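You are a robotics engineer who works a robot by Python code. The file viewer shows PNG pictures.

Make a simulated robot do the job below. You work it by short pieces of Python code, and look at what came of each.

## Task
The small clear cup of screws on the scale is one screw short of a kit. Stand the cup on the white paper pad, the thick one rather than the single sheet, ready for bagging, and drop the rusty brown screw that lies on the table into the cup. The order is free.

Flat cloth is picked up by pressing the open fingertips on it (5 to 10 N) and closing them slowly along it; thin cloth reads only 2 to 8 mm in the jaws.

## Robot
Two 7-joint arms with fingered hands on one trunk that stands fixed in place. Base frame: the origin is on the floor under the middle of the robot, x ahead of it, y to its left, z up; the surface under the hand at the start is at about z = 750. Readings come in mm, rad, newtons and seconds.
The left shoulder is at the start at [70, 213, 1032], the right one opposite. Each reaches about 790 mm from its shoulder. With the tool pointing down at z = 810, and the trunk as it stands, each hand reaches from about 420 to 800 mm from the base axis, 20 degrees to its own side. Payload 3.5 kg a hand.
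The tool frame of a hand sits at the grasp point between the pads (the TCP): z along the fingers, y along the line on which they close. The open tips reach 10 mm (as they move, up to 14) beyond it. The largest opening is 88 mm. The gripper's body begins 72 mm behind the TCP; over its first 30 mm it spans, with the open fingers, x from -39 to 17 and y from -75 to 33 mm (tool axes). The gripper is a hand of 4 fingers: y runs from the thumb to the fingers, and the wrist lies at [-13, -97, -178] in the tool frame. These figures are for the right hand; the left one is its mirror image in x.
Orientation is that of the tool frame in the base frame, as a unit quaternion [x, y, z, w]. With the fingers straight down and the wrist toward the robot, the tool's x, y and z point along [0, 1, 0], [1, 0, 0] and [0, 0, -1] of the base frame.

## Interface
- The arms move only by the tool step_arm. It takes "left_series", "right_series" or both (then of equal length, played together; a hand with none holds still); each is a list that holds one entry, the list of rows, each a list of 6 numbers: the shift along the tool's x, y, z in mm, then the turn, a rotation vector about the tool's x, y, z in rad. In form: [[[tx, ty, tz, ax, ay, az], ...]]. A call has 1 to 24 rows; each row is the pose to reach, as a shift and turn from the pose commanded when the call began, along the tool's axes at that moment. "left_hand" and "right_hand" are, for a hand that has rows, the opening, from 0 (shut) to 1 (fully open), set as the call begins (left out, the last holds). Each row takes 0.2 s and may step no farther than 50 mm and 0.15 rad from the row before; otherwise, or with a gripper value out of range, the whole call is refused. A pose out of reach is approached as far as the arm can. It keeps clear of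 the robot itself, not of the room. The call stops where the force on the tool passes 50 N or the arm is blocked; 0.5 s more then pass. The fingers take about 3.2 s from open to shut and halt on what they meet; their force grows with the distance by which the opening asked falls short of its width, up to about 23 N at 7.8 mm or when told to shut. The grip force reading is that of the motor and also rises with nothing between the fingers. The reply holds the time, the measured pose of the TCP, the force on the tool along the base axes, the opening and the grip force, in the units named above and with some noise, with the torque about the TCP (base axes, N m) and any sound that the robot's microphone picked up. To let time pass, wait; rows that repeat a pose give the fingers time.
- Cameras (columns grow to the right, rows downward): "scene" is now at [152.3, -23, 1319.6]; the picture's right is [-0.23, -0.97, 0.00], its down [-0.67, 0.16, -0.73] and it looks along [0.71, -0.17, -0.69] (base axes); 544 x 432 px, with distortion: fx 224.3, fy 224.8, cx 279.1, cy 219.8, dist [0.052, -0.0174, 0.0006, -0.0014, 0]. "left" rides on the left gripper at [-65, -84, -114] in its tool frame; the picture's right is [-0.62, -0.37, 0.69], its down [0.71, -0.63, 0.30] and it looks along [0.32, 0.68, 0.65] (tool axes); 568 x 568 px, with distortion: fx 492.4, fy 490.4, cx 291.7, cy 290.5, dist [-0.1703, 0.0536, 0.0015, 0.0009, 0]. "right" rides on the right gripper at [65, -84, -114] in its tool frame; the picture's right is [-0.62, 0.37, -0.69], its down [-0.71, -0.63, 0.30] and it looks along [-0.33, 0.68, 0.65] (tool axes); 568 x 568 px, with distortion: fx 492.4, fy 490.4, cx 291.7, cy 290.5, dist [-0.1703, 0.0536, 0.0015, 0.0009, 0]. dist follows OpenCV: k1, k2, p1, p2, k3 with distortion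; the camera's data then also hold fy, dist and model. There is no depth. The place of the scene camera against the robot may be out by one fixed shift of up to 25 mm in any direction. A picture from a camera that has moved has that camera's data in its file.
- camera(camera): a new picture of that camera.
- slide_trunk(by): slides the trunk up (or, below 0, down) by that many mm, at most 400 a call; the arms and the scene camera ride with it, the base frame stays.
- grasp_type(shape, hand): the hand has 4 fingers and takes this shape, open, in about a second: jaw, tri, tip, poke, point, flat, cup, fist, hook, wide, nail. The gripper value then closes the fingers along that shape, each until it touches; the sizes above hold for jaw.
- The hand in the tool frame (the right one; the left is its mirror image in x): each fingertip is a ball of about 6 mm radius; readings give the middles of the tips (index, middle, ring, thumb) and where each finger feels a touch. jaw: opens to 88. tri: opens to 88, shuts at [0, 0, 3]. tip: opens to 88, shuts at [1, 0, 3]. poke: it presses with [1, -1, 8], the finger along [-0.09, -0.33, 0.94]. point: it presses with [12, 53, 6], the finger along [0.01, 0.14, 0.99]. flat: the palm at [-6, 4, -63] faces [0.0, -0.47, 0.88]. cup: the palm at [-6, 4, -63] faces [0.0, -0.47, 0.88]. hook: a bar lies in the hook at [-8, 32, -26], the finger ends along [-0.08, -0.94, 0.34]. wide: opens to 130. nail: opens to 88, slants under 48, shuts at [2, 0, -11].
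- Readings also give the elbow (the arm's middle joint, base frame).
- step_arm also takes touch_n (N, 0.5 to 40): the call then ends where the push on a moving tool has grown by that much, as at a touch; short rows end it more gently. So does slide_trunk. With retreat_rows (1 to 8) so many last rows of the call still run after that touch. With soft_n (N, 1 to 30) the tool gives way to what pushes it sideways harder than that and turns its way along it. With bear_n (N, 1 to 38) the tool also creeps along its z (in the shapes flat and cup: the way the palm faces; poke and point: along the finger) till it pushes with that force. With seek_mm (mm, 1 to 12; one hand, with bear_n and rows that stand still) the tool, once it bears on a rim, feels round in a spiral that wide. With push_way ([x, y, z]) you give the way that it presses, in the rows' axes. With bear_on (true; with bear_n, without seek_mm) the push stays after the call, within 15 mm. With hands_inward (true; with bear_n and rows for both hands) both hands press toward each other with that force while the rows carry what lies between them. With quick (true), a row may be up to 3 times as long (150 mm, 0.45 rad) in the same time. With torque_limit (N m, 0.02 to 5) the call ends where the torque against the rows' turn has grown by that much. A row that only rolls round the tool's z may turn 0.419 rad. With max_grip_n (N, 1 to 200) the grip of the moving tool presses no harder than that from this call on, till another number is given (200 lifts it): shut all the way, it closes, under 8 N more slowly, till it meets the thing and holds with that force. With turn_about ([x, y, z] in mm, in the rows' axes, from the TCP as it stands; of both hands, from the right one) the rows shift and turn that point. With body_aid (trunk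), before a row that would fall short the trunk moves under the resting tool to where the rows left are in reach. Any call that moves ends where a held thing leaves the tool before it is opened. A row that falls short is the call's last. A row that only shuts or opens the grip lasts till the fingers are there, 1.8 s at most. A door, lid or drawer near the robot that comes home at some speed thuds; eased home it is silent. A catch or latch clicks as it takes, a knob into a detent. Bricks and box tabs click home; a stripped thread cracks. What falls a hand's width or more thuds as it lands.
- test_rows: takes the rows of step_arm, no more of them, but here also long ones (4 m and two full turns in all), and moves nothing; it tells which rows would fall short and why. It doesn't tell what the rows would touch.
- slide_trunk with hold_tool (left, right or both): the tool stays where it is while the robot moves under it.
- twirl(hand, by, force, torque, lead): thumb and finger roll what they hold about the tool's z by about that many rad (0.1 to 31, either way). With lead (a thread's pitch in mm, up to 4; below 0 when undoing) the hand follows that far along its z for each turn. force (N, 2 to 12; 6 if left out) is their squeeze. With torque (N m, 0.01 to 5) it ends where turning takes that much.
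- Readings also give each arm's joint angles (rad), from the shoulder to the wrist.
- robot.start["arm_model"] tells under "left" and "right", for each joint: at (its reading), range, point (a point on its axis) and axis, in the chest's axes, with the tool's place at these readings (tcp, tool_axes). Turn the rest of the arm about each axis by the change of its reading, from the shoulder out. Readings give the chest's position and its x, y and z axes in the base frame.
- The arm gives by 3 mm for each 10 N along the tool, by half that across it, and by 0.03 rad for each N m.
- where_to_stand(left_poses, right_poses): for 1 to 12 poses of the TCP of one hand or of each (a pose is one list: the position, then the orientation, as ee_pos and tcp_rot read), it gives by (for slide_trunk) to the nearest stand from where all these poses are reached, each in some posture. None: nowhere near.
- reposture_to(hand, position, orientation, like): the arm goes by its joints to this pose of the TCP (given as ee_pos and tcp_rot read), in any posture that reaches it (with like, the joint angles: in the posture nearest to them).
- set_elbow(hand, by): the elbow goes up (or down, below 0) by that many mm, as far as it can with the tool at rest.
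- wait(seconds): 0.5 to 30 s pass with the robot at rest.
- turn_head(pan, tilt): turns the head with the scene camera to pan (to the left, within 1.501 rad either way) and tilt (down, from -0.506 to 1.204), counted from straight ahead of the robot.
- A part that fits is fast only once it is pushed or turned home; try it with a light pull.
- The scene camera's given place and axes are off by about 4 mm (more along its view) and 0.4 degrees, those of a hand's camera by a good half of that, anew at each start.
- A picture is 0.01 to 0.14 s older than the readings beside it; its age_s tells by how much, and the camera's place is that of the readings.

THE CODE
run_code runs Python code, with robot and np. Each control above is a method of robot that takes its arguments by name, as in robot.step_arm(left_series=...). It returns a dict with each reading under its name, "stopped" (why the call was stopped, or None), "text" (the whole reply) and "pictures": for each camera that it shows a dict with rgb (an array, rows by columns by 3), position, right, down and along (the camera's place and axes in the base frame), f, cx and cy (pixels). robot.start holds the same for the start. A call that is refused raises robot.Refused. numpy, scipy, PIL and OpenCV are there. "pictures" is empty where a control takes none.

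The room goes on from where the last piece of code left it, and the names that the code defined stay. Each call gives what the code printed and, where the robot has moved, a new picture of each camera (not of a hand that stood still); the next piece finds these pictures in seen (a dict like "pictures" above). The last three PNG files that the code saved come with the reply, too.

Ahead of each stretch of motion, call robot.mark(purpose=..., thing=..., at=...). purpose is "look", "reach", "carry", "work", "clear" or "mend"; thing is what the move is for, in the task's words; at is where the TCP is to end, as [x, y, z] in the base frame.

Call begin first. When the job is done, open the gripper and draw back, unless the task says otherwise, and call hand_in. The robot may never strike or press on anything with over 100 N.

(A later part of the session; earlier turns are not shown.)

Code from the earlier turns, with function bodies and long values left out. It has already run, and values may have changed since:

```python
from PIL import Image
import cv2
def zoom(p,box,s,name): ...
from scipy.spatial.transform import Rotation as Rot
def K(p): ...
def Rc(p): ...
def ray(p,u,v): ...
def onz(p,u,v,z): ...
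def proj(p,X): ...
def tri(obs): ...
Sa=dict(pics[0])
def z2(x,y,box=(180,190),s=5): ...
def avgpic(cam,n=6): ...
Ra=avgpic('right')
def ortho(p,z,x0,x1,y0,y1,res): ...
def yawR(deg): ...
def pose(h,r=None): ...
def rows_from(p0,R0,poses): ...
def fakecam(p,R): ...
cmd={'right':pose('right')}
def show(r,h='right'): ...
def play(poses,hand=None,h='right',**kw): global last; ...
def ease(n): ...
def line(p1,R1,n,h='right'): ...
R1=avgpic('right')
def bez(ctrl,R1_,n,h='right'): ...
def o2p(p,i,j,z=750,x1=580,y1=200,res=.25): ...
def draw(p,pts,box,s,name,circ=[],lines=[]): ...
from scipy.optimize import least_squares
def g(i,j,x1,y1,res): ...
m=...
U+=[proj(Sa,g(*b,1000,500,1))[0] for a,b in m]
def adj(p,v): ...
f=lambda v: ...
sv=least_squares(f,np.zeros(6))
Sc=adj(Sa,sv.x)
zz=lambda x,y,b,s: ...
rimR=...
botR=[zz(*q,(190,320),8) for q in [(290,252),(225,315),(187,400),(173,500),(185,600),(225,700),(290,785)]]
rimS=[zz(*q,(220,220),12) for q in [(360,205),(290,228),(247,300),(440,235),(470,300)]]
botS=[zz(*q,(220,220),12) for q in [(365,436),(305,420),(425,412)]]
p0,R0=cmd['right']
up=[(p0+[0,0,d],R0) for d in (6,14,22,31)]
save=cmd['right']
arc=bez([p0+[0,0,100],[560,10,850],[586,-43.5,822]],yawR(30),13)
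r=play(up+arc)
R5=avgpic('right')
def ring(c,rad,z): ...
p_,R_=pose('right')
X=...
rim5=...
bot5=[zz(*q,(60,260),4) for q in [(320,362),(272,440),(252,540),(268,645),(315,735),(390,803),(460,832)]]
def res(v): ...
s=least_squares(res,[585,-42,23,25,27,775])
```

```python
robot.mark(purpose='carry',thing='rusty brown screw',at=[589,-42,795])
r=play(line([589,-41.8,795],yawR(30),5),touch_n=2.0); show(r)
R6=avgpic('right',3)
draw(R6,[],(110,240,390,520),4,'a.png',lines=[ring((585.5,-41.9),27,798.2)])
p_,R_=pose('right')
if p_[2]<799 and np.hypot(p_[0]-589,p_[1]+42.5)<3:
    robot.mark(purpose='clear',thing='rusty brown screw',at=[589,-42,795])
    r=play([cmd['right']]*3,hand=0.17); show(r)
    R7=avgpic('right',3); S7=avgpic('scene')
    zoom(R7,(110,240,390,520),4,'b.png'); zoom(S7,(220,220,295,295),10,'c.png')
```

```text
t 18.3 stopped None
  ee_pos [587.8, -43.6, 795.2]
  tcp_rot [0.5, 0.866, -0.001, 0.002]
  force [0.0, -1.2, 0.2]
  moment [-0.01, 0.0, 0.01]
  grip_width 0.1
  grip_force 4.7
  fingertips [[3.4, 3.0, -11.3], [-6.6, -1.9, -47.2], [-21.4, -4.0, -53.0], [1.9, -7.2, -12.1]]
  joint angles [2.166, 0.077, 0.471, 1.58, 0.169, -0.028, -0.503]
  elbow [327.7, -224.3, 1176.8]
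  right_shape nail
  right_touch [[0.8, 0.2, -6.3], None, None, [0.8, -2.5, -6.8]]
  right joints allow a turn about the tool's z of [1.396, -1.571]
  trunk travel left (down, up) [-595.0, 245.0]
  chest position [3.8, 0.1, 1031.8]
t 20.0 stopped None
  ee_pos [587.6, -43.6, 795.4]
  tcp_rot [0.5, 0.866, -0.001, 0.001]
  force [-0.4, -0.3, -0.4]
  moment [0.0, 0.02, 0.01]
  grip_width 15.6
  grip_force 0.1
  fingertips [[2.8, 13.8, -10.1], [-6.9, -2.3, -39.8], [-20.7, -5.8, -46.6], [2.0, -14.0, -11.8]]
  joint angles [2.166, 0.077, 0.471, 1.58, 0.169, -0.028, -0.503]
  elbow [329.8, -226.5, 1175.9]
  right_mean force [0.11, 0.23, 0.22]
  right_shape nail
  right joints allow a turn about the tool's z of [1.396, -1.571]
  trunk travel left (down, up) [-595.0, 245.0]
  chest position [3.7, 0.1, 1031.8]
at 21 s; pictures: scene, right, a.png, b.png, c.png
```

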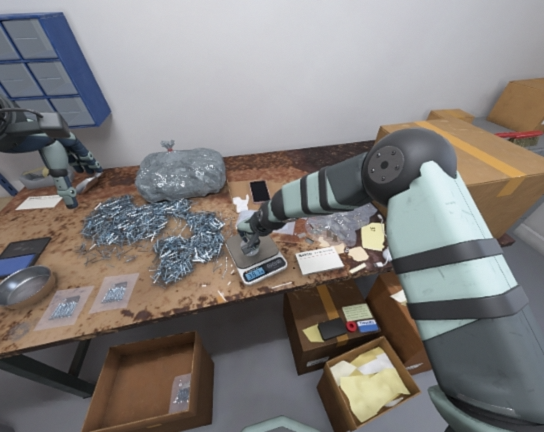

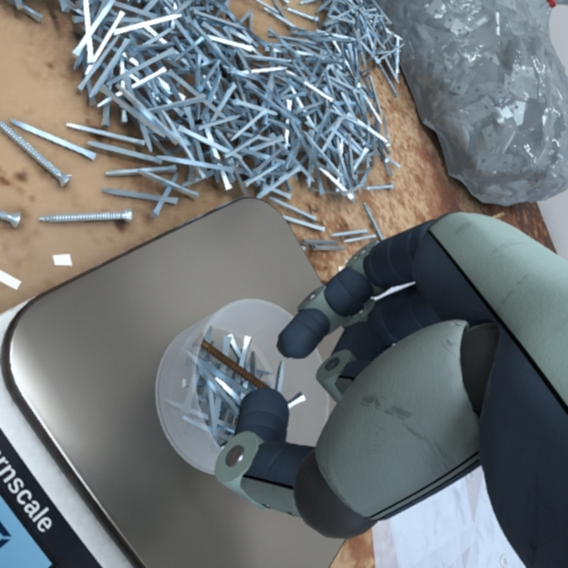

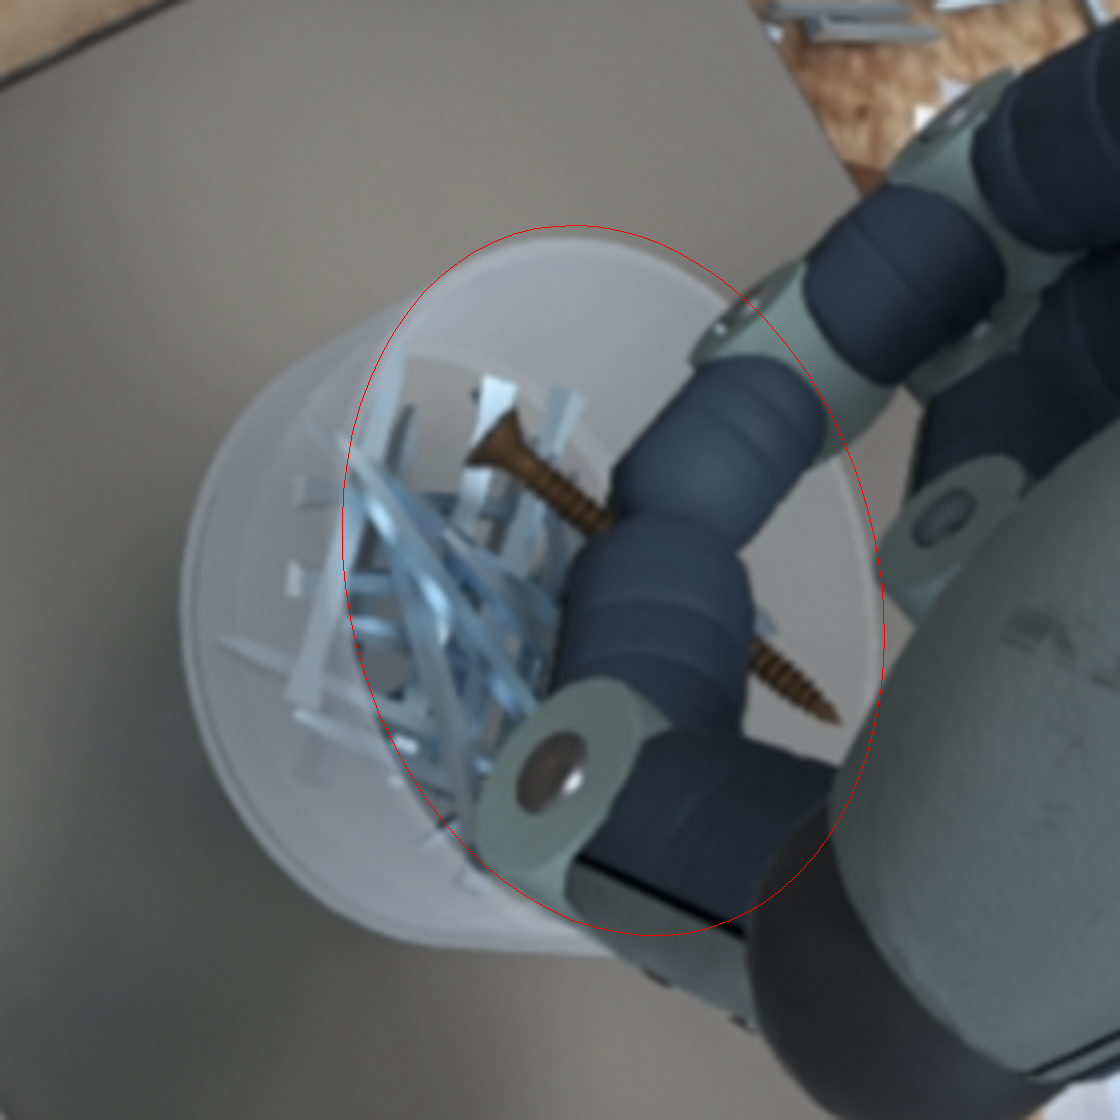

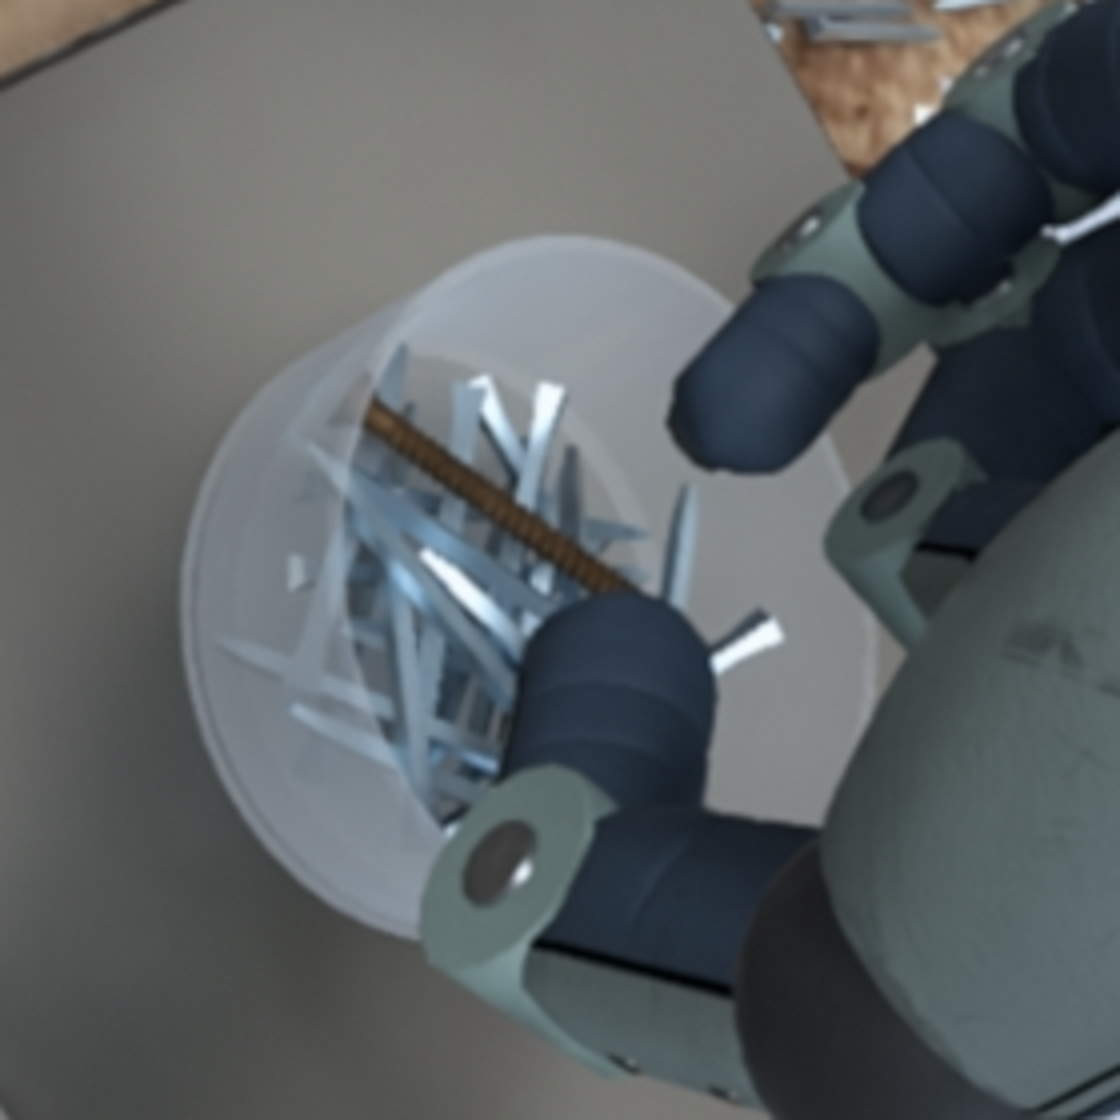

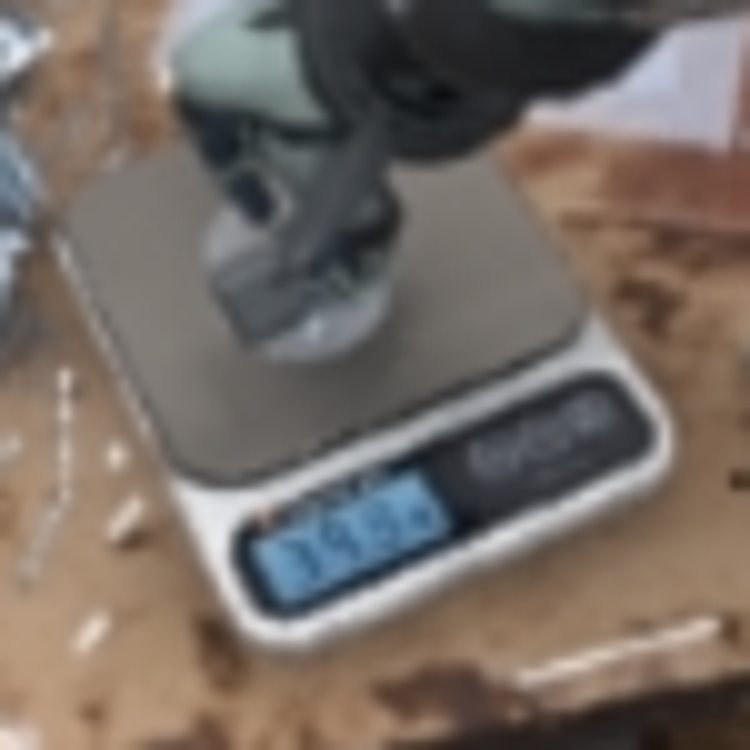

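```python
cmd['right']=(pose('right')[0],yawR(30))
robot.mark(purpose='reach',thing='small clear cup of screws',at=[585,-41,794])
r=play(line([585,-41,822],yawR(30),3),hand=0.4); 
r=robot.grasp_type(shape='tri',hand='right'); last=r; show(r)
R8=avgpic('right',4)
draw(R8,[],(60,260,340,540),4,'a.png',lines=[ring((585.5,-41.9),25.4,775.4),ring((585.5,-41.9),27,798.2)])
p0,R0=cmd['right']
print(robot.test_rows(right_series=[rows_from(p0,R0,[([585,-41,794],yawR(30)),([585,-41,830],yawR(30)),([513,-237,820],yawR(15)),([513,-237,772],yawR(15))])])['text'])
```

```text
t 22.9 stopped None
  ee_pos [586.1, -41.0, 820.8]
  tcp_rot [0.5, 0.866, -0.002, 0.0]
  force [0.3, -0.2, 0.0]
  moment [-0.02, 0.03, -0.01]
  grip_width 78.2
  grip_force 0.1
  fingertips [[5.8, 46.9, 3.0], [-8.5, 44.2, 3.2], [-20.7, -5.8, -46.6], [0.8, -49.5, 0.3]]
  joint angles [2.225, 0.094, 0.506, 1.602, 0.208, -0.068, -0.496]
  elbow [321.0, -227.7, 1192.1]
  right_shape tri
  trunk travel left (down, up) [-595.0, 245.0]
  chest position [3.7, 0.1, 1031.4]
every row is in reach
right fingertips at the last pose, as now bent (base frame): [[560.0, -217.0, 770.0], [564.0, -230.0, 768.0], [513.0, -258.0, 819.0], [465.0, -249.0, 771.0]]
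at 24 s; pictures: scene, right, a.png
```

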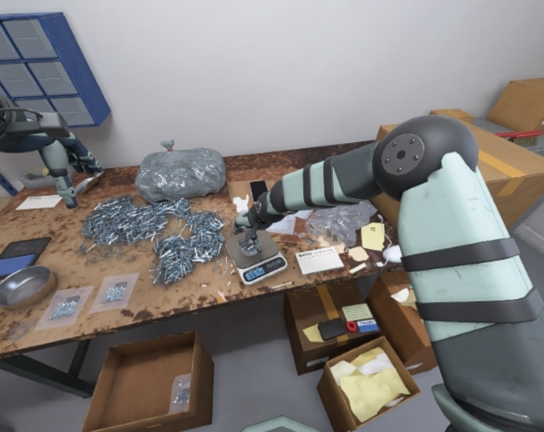

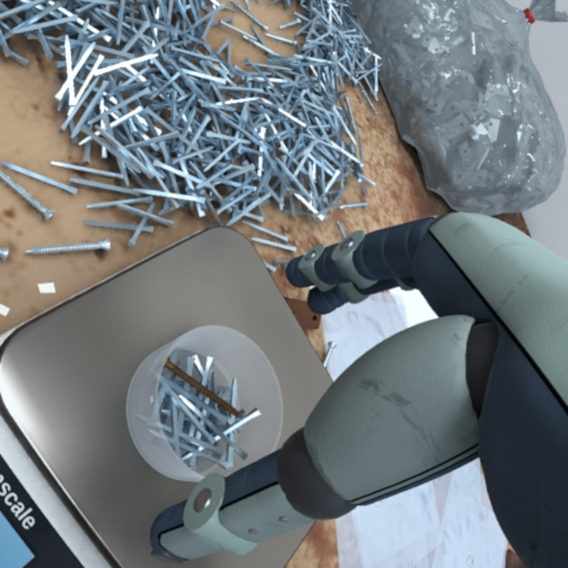

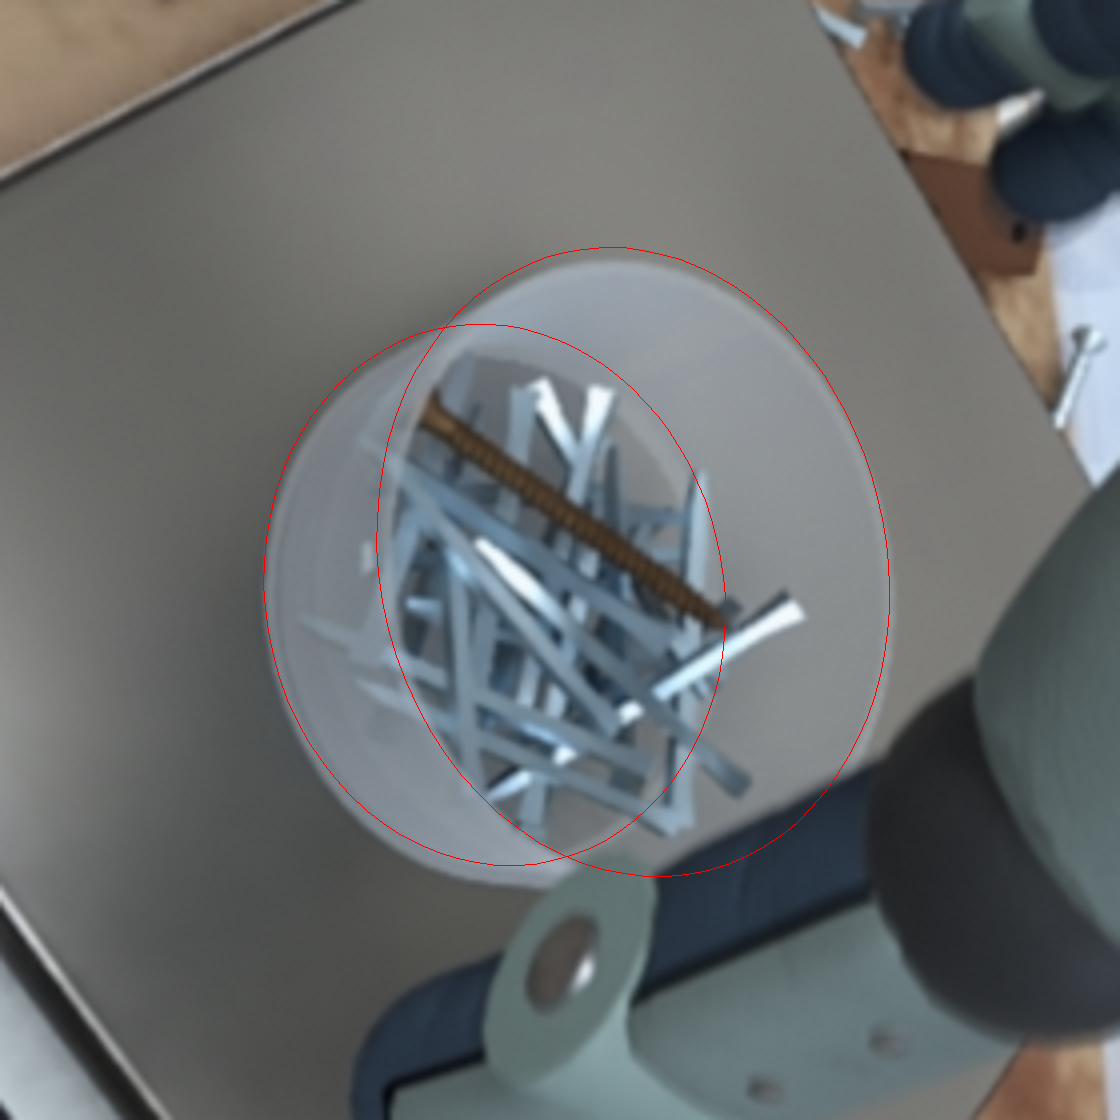

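```python
Image.fromarray(np.hstack([ortho(p,752,660,790,-90,50,.35) for p in (Ra,R1,R8)])).save('a.png')
S8=avgpic('scene',12)
a=[Image.fromarray(np.asarray(p['rgb']).astype(np.uint8)).crop((238,260,272,286)).resize((544,416),Image.LANCZOS) for p in (Sa,S8)]
Image.fromarray(np.hstack(a)).save('b.png')
rim8=[zz(*q,(60,260),4) for q in [(612,259),(520,283),(445,343),(700,283),(790,360),(860,470),(891,600),(880,720)]]
bot8=[zz(*q,(60,260),4) for q in [(330,405),(285,480),(266,590),(285,700),(335,790),(410,858),(500,885)]]
s=least_squares(lambda v:[np.hypot(*(onz(R8,*q,798.2)[:2]-v))-27 for q in rim8]+[np.hypot(*(onz(R8,*q,775.4)[:2]-v))-25.4 for q in bot8],[585,-42]);print(s.x,s.fun)
```

```text
[584.889 -43.389] [ 0.488  0.201  0.164  0.063 -0.959 -0.612  0.095  0.731  0.283  0.073
 -0.28  -0.418 -0.425 -0.024  0.163]
at 25 s; pictures: a.png, b.png
```

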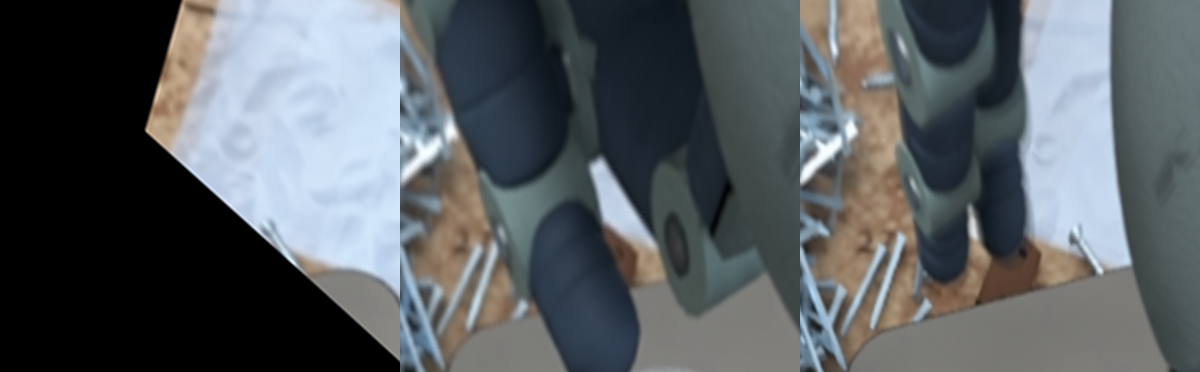

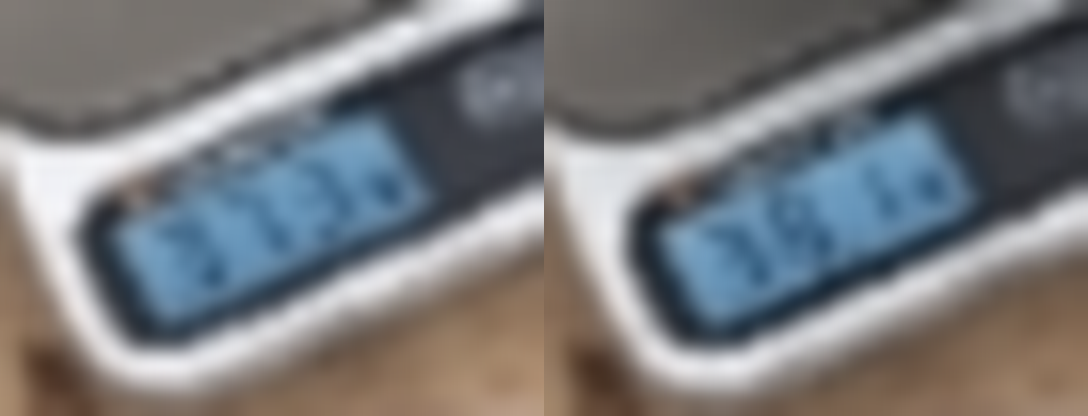

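```python
import time
ims=[]
def disp(p):
    c=adj(p,sv.x)
    o=ortho(c,770,470,540,-80,10,.2)
    M=cv2.getRotationMatrix2D((o.shape[1]/2,o.shape[0]/2),-15,1); o=cv2.warpAffine(o,M,(o.shape[1],o.shape[0])).astype(float)
    return (o+1.5*(o-cv2.GaussianBlur(o,(0,0),14))).clip(0,255).astype(np.uint8)
ps=[Sa,S7,S8]
for i in range(3):
    ps.append(avgpic('scene',2))
ims=[disp(p) for p in ps]
Image.fromarray(np.vstack([np.hstack(ims[:3]),np.hstack(ims[3:])])).save('a.png')
Image.fromarray(np.hstack([ortho(adj(p,sv.x),750,440,780,-230,120,.6) for p in (Sa,S8)])).save('b.png')
```

```text
at 25 s; pictures: a.png, b.png
```

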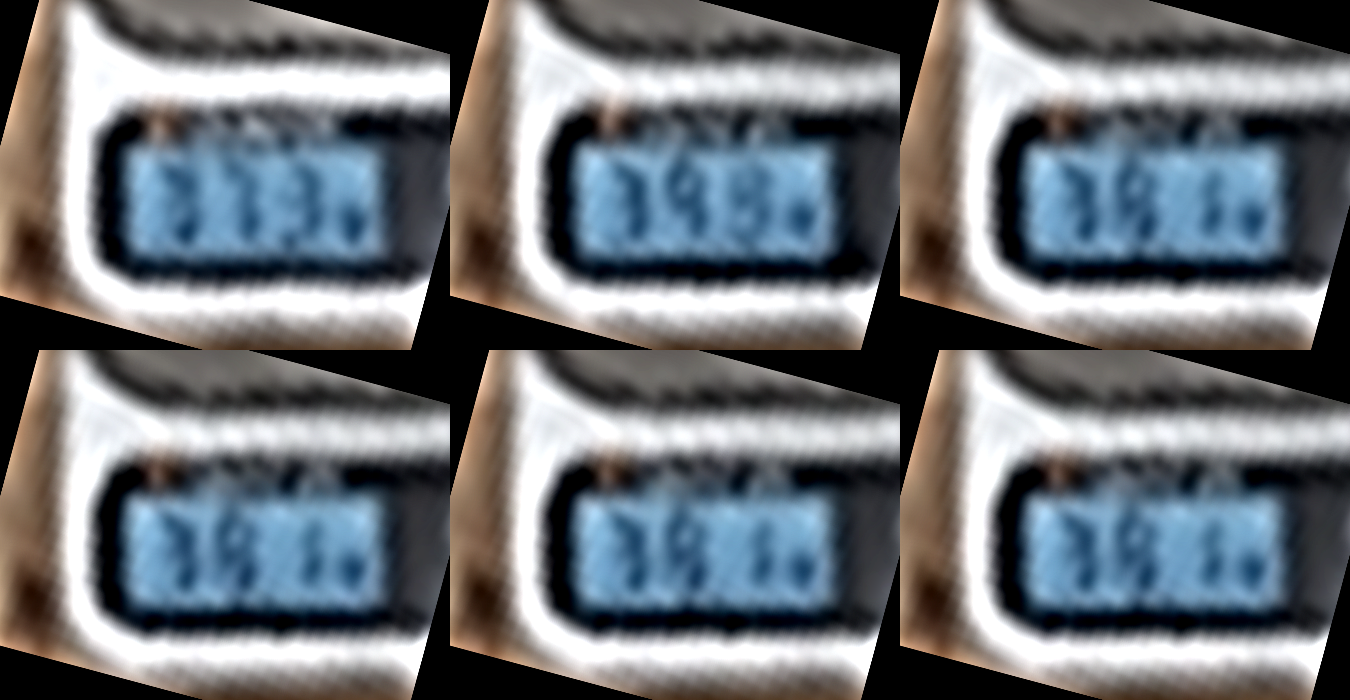

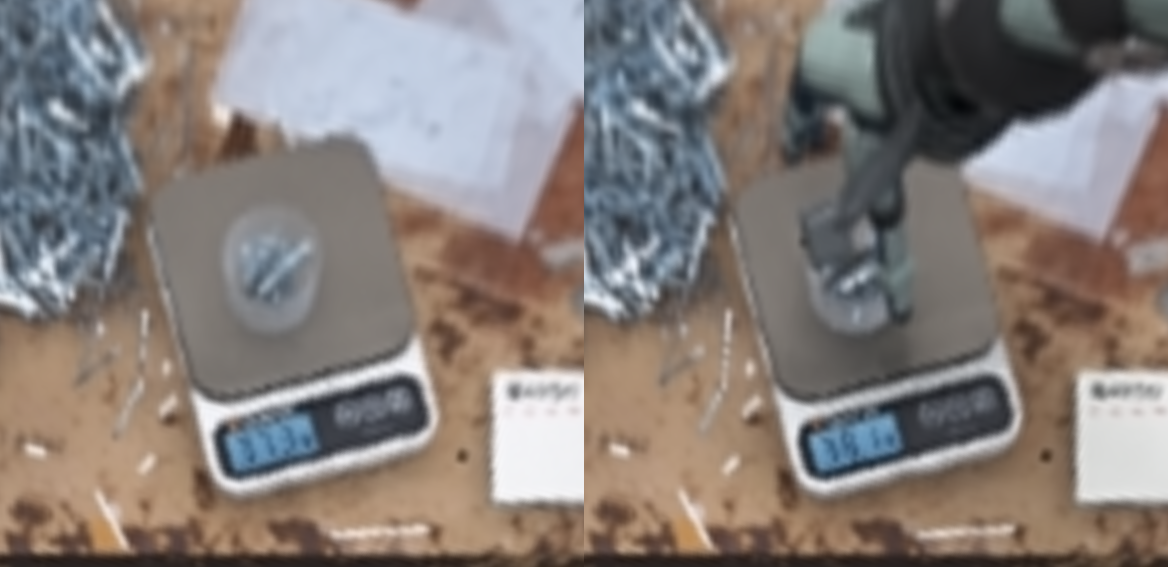

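```python
cmd['right']=(pose('right')[0],yawR(30))
robot.mark(purpose='reach',thing='small clear cup of screws',at=[585.5,-42,793.5])
r=play(line([585.5,-42.1,793.5],yawR(30),4),hand=0.82,max_grip_n=4); show(r)
if not r['stopped'] and abs(r['right_force'][2])<2 and not r.get('right_touch'):
    r=play([cmd['right']]*3,hand=0,max_grip_n=4); show(r)
R9=avgpic('right',3); zoom(R9,(110,240,390,520),4,'a.png')
```

```text
t 26.3 stopped None
  ee_pos [584.1, -41.6, 795.2]
  tcp_rot [0.5, 0.866, -0.003, 0.001]
  force [0.2, -0.2, -0.1]
  moment [0.0, -0.01, 0.02]
  grip_width 72.8
  grip_force 0.1
  fingertips [[7.2, 42.0, 3.9], [-7.4, 42.5, 3.6], [-21.0, -6.1, -46.3], [0.8, -43.1, 3.7]]
  joint angles [2.166, 0.086, 0.489, 1.597, 0.187, -0.014, -0.508]
  elbow [330.2, -223.0, 1174.0]
  right_shape tri
  right joints allow a turn about the tool's z of [1.396, -1.571]
  trunk travel left (down, up) [-595.0, 245.0]
  chest position [3.8, 0.1, 1031.4]
t 28.6 stopped None
  ee_pos [583.8, -41.5, 795.1]
  tcp_rot [0.5, 0.866, -0.002, 0.0]
  force [-0.4, 0.9, -0.3]
  moment [0.02, 0.0, 0.02]
  grip_width 48.3
  grip_force 3.3
  fingertips [[8.7, 29.8, 3.9], [-8.0, 30.7, 3.4], [-21.8, -5.4, -51.5], [0.3, -30.7, 2.6]]
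  joint angles [2.166, 0.086, 0.489, 1.597, 0.187, -0.014, -0.508]
  elbow [330.2, -223.0, 1174.0]
  right_mean force [0.15, -0.01, 0.08]
  right_shape tri
  right_touch [[7.2, 25.0, 3.2], [-7.2, 24.6, 3.7], None, [-1.0, -25.4, 1.8]]
  right joints allow a turn about the tool's z of [1.396, -1.571]
  trunk travel left (down, up) [-595.0, 245.0]
  chest position [3.7, 0.1, 1031.4]
at 29 s; pictures: scene, right, a.png
```

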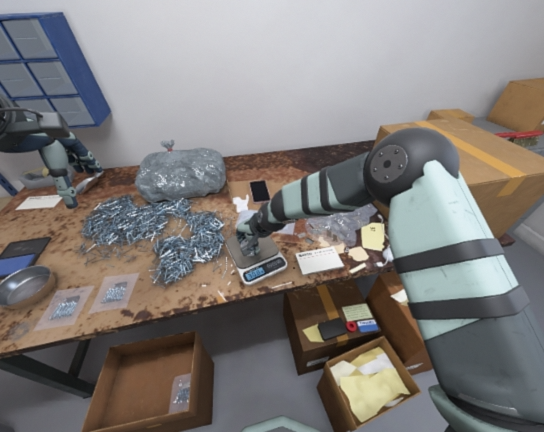

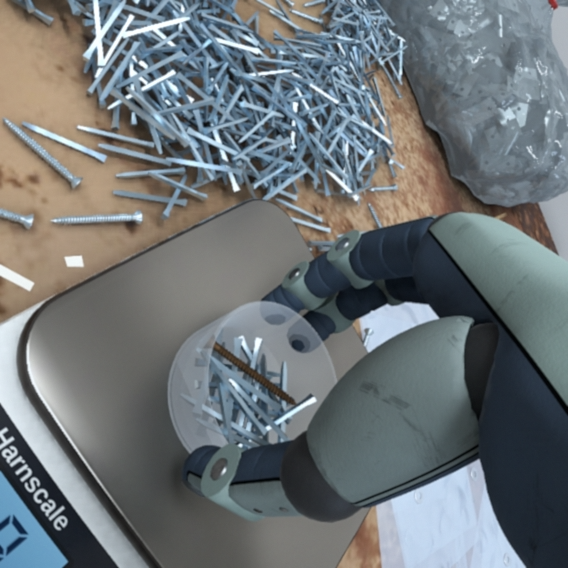

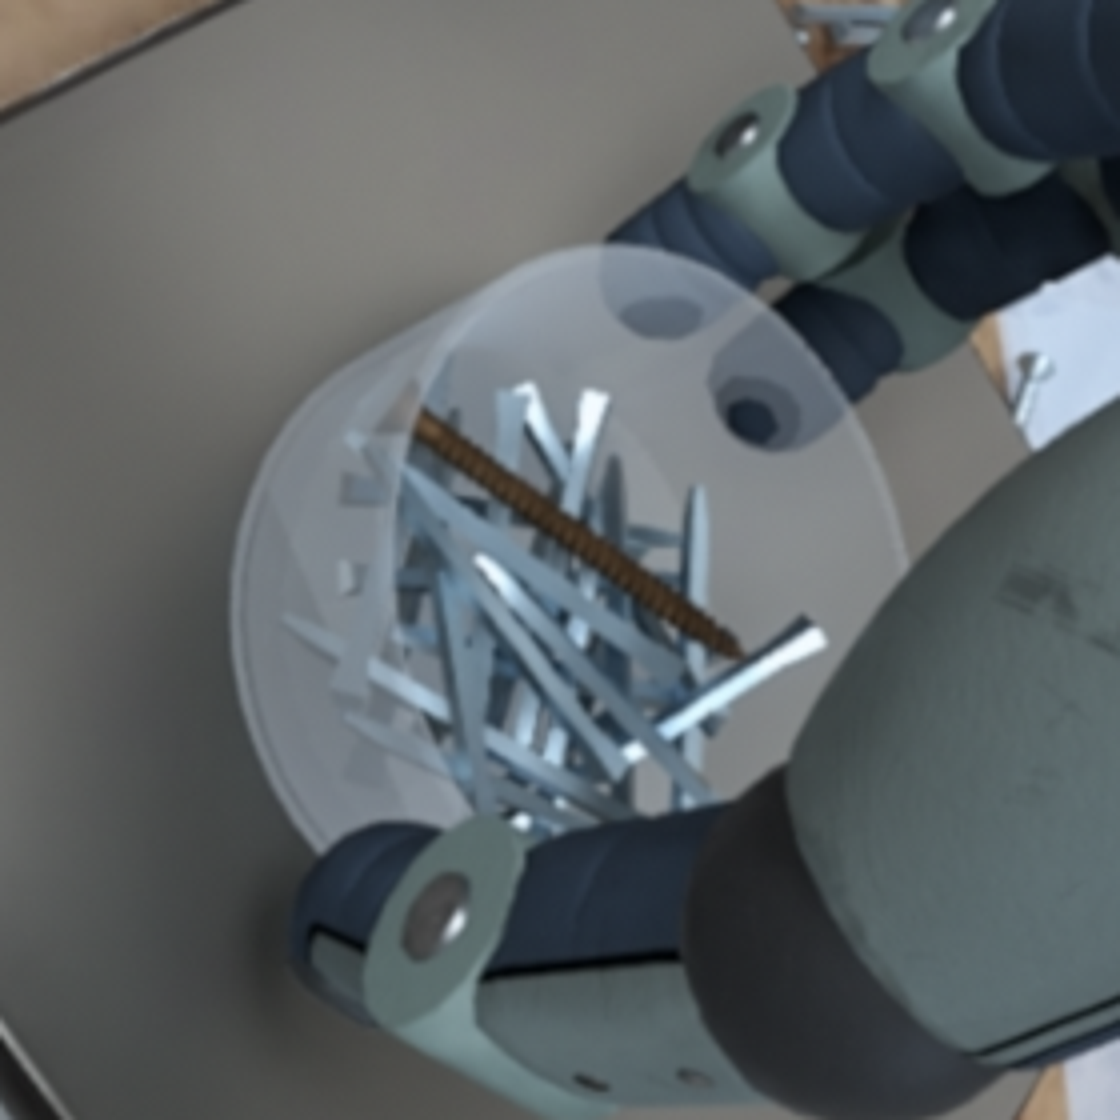

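```python
cmd['right']=((pose('right')[0]+cmd['right'][0])/2,yawR(30))
robot.mark(purpose='carry',thing='small clear cup of screws',at=[513,-237,777])
p0,R0=cmd['right']
up=[(p0+[0,0,d],R0) for d in (4,11)]
save=cmd['right']; cmd['right']=up[-1]
arc=bez([p0+[0,0,55],[513,-237,850],[513,-237,788]],yawR(15),15); cmd['right']=save
print(np.array([a[0] for a in arc]))
r=play(up+arc); show(r)
R10=avgpic('right',3); S10=avgpic('scene',3)
p_,R_=pose('right')
draw(R10,[],(0,0,568,568),2,'a.png',lines=[ring(p_,25.4,p_[2]-19.7),np.array([[551,-175,757],[551,-300,757],[475.5,-300,757],[475.5,-173.5,757],[551,-175,757]])])
zoom(R10,(110,240,390,520),4,'b.png')
```

```text
[[ 584.32   -42.699  810.335]
 [ 582.979  -46.352  816.218]
 [ 580.187  -53.959  822.295]
 [ 575.696  -66.195  827.921]
 [ 569.507  -83.055  832.502]
 [ 561.879 -103.837  835.536]
 [ 553.289 -127.239  836.644]
 [ 544.361 -151.561  835.605]
 [ 535.771 -174.963  832.374]
 [ 528.143 -195.745  827.102]
 [ 521.954 -212.605  820.132]
 [ 517.463 -224.841  811.994]
 [ 514.671 -232.448  803.377]
 [ 513.33  -236.101  795.09 ]
 [ 513.    -237.     788.   ]]
t 33.4 stopped None
  ee_pos [513.4, -237.5, 787.9]
  tcp_rot [0.608, 0.794, -0.001, 0.0]
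  force [-0.7, -0.3, -0.4]
  moment [0.0, 0.0, 0.01]
  grip_width 48.3
  grip_force 4.4
  fingertips [[8.7, 29.8, 3.9], [-8.0, 30.7, 3.4], [-20.8, -4.9, -51.9], [0.3, -30.7, 2.6]]
  joint angles [2.405, 0.543, 0.183, 2.025, 0.15, 0.195, -0.668]
  elbow [262.1, -360.1, 1202.1]
  right_shape tri
  right_touch [[6.9, 25.2, 2.7], [-6.4, 25.0, 2.7], None, [-1.4, -26.3, 2.0]]
  right joints allow a turn about the tool's z of [4.189, -3.665]
  trunk travel left (down, up) [-595.0, 245.0]
  chest position [3.0, -1.2, 1031.2]
at 34 s; pictures: scene, right, a.png, b.png
```

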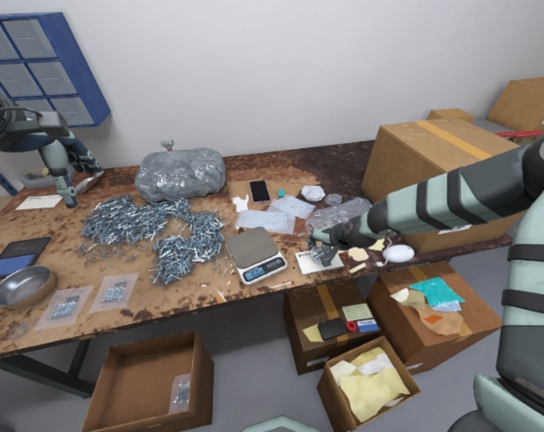

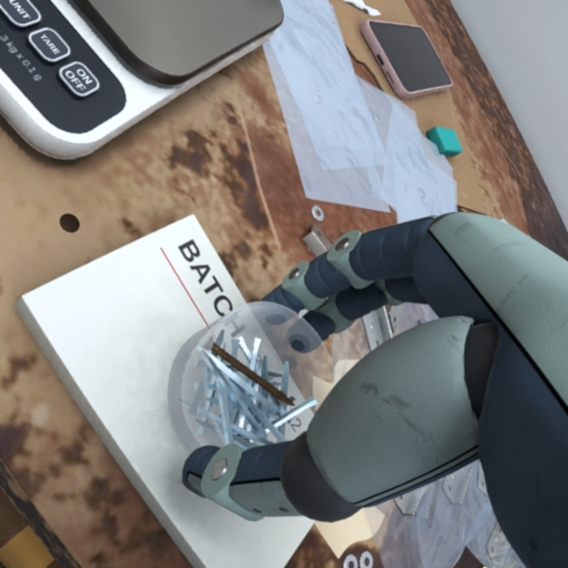

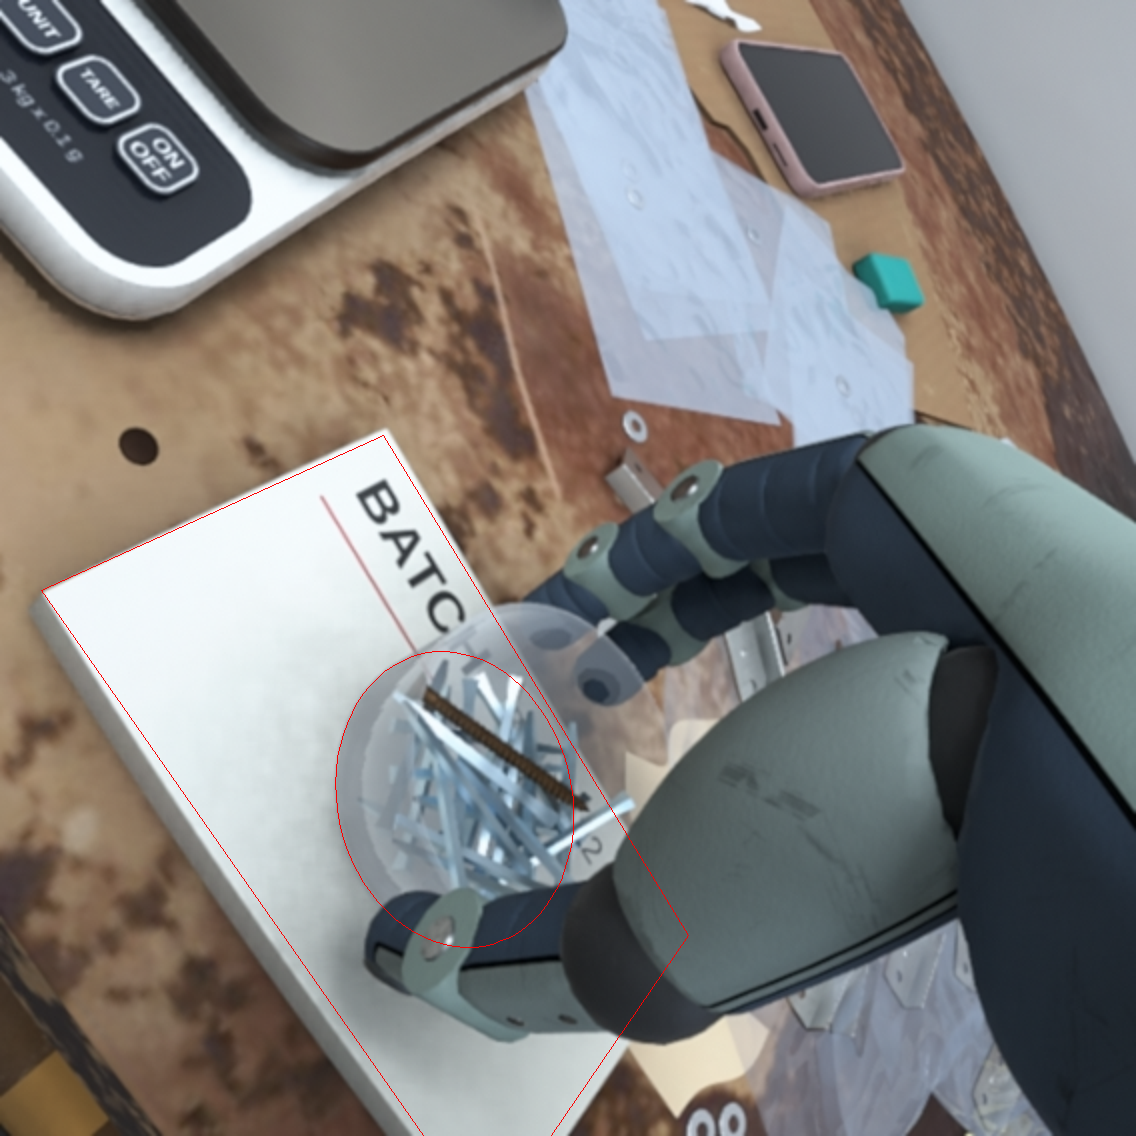

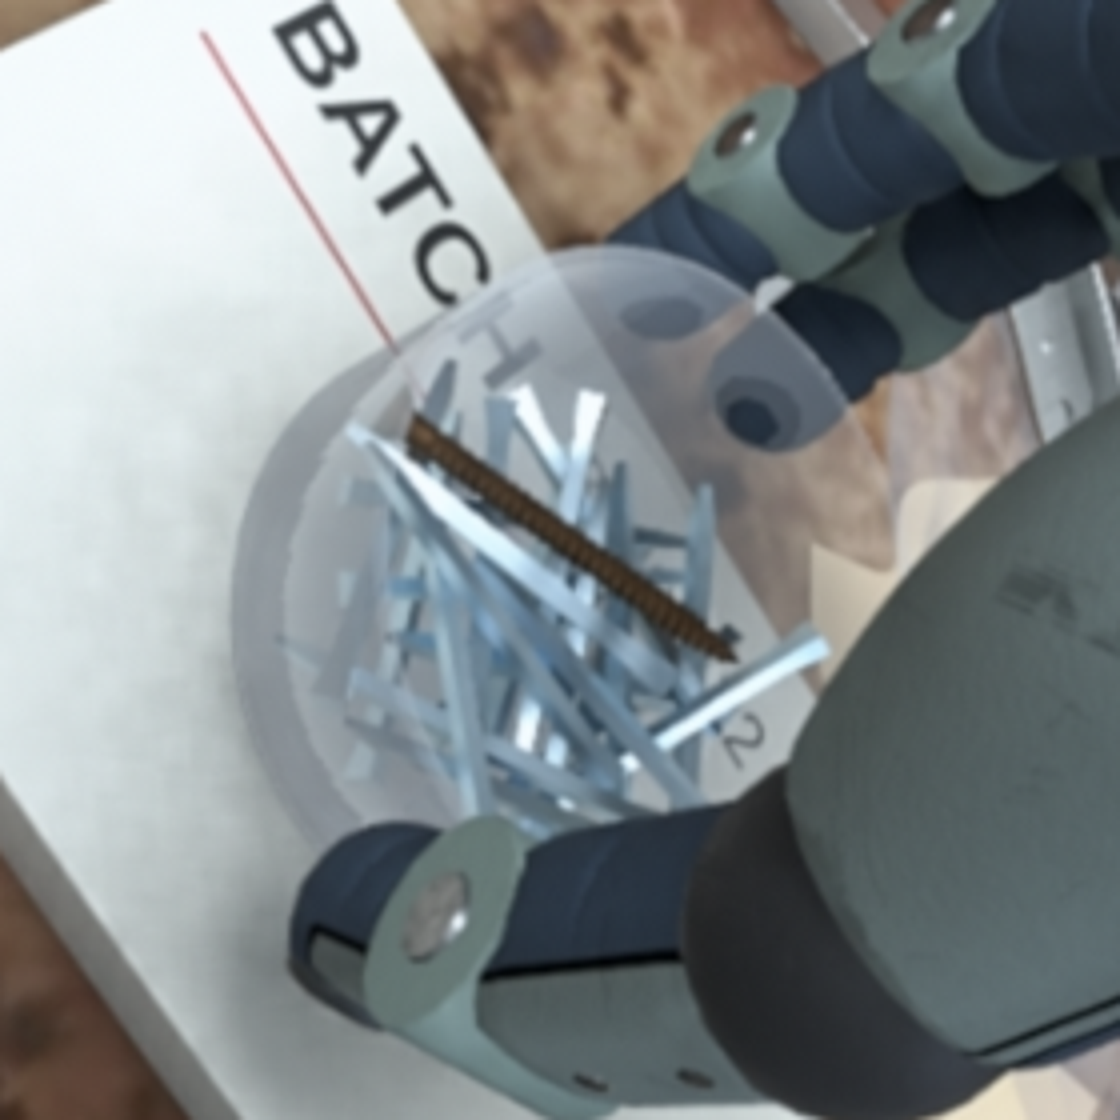

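```python
robot.mark(purpose='carry',thing='small clear cup of screws',at=[513,-237,776])
r=play([(np.array([513,-237,z]),yawR(15)) for z in (784,781,779.3,778,777,776,775,774,773)],touch_n=1.5); show(r)
R11=avgpic('right',3); zoom(R11,(110,240,390,520),4,'b.png')
```

```text
t 36.4 stopped stopped in row 8 (right hand): the force on the tool changed by as much as was asked; the commanded pose now lies on the row's line, as far along as the tool got
  ee_pos [513.2, -237.2, 777.6]
  tcp_rot [0.607, 0.794, -0.001, 0.0]
  force [0.2, 0.4, 0.4]
  moment [0.0, 0.01, 0.0]
  grip_width 48.3
  grip_force 4.5
  fingertips [[8.7, 29.8, 3.9], [-8.0, 30.7, 3.4], [-20.8, -4.9, -51.9], [0.3, -30.7, 2.6]]
  joint angles [2.37, 0.541, 0.185, 2.016, 0.134, 0.218, -0.677]
  elbow [270.0, -360.4, 1192.4]
  right_shape tri
  right_touch [[7.3, 23.9, 2.5], [-7.7, 24.8, 3.1], None, [-0.5, -26.7, 2.3]]
  right joints allow a turn about the tool's z of [4.189, -3.665]
  trunk travel left (down, up) [-594.0, 246.0]
  chest position [2.9, -1.1, 1031.2]
  stopped in row 8 (right hand) the force on the tool changed by as much as was asked; the commanded pose now lies on the row's line, as far along as the tool got
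at 37 s; pictures: scene, right, b.png
```

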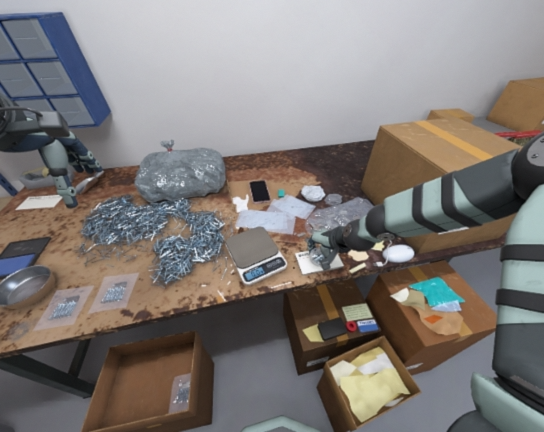

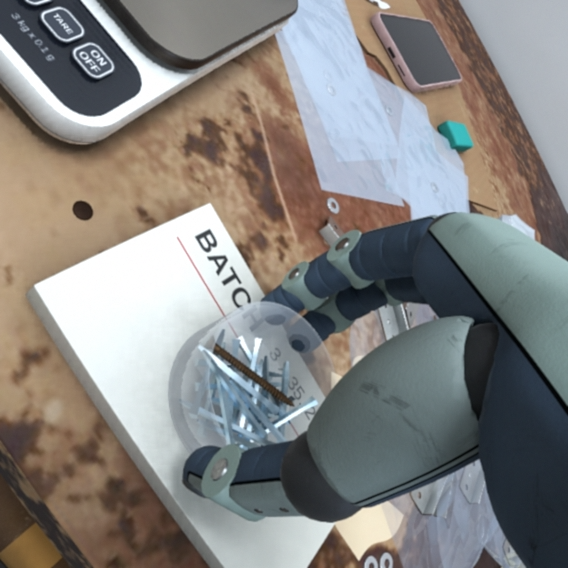

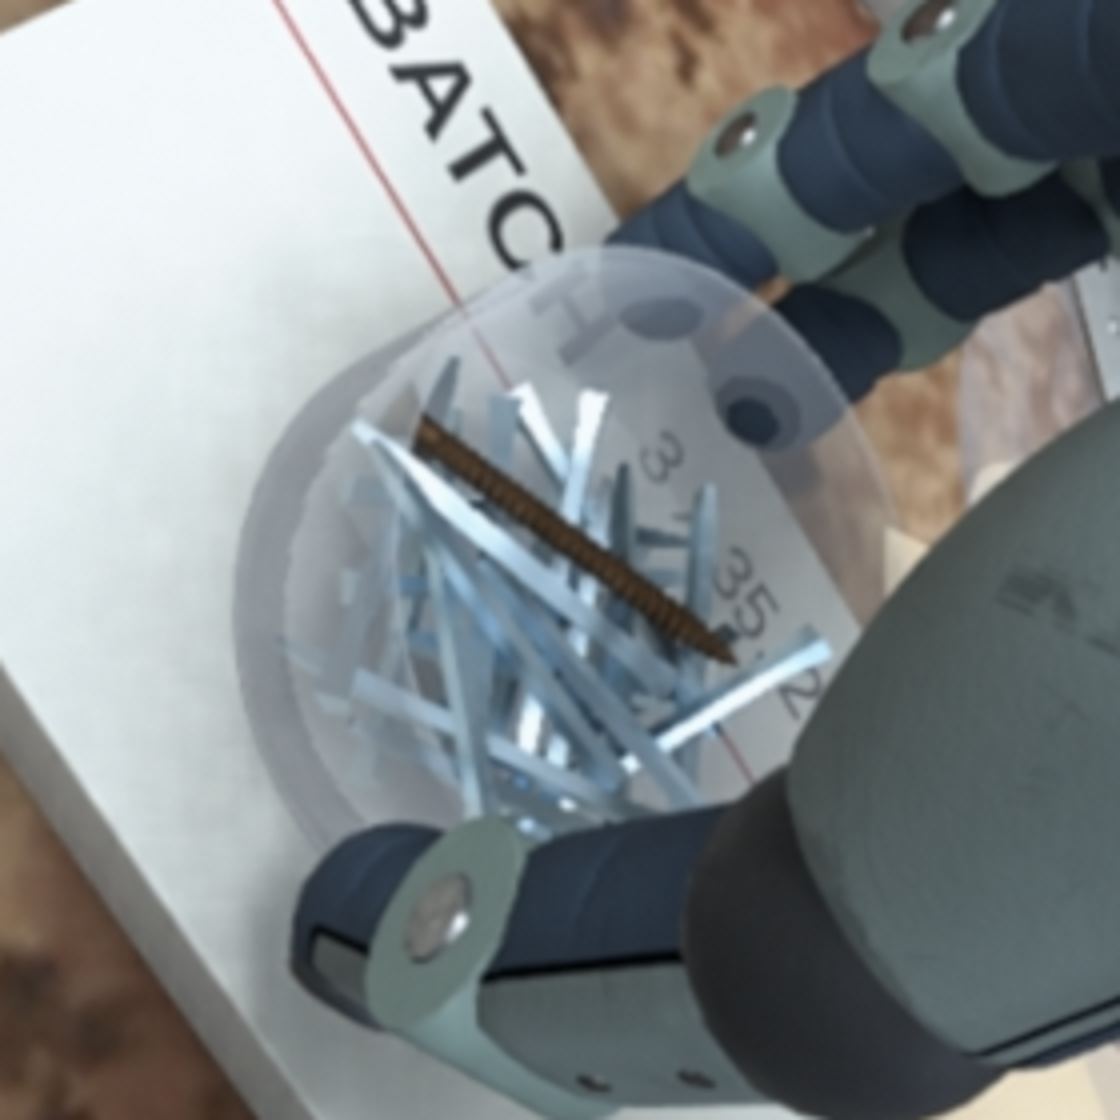

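```python
robot.mark(purpose='clear',thing='small clear cup of screws',at=[470,-265,920])
r=play([cmd['right']],hand=0.88); show(r)
if r['right_grip_width']>66 and not r.get('right_touch'):
    p0,R0=cmd['right']
    r=play(bez([p0+[0,0,45],p0+[0,0,110],[470,-265,920]],yawR(15),8)); show(r)
R12=avgpic('right',4); S12=avgpic('scene',4)
c=proj(R12,[513,-237,768])[0].astype(int); print(c)
x0=int(np.clip(c[0]-100,0,368));y0=int(np.clip(c[1]-100,0,368))
zoom(R12,(x0,y0,x0+200,y0+200),5,'a.png')
Image.fromarray(np.vstack([ortho(adj(p,sv.x),750,440,800,-420,300,.7) for p in (Sa,S12)])).save('b.png')
```

```text
t 38.2 stopped None
  ee_pos [513.2, -237.2, 777.5]
  tcp_rot [0.608, 0.794, -0.001, 0.0]
  force [0.9, 0.7, -0.6]
  moment [0.02, 0.0, 0.02]
  grip_width 79.7
  grip_force 0.1
  fingertips [[7.9, 45.2, 3.1], [-7.5, 43.7, 4.2], [-20.6, -5.8, -46.9], [-0.5, -45.1, 2.6]]
  joint angles [2.37, 0.543, 0.185, 2.016, 0.134, 0.218, -0.679]
  elbow [270.6, -362.7, 1191.1]
  right_mean force [0.1, -0.11, -0.01]
  right_shape tri
  right joints allow a turn about the tool's z of [4.189, -3.665]
  trunk travel left (down, up) [-594.0, 246.0]
  chest position [3.0, -1.1, 1031.2]
t 40.3 stopped None
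  ee_pos [468.8, -264.5, 919.8]
  tcp_rot [0.612, 0.791, 0.0, 0.002]
  force [-0.7, 0.1, -0.4]
  moment [-0.01, -0.04, 0.0]
  grip_width 79.7
  grip_force 0.1
  fingertips [[7.9, 45.2, 3.1], [-7.5, 43.7, 4.2], [-20.6, -5.8, -46.9], [-0.5, -45.1, 2.6]]
  joint angles [2.939, 0.585, 0.063, 2.171, 0.29, -0.119, -0.634]
  elbow [146.8, -370.9, 1266.5]
  right_shape tri
  right joints allow a turn about the tool's z of [4.189, -3.491]
  trunk travel left (down, up) [-594.0, 246.0]
  chest position [2.3, 0.1, 1030.1]
[115 347]
at 41 s; pictures: scene, right, a.png, b.png
```

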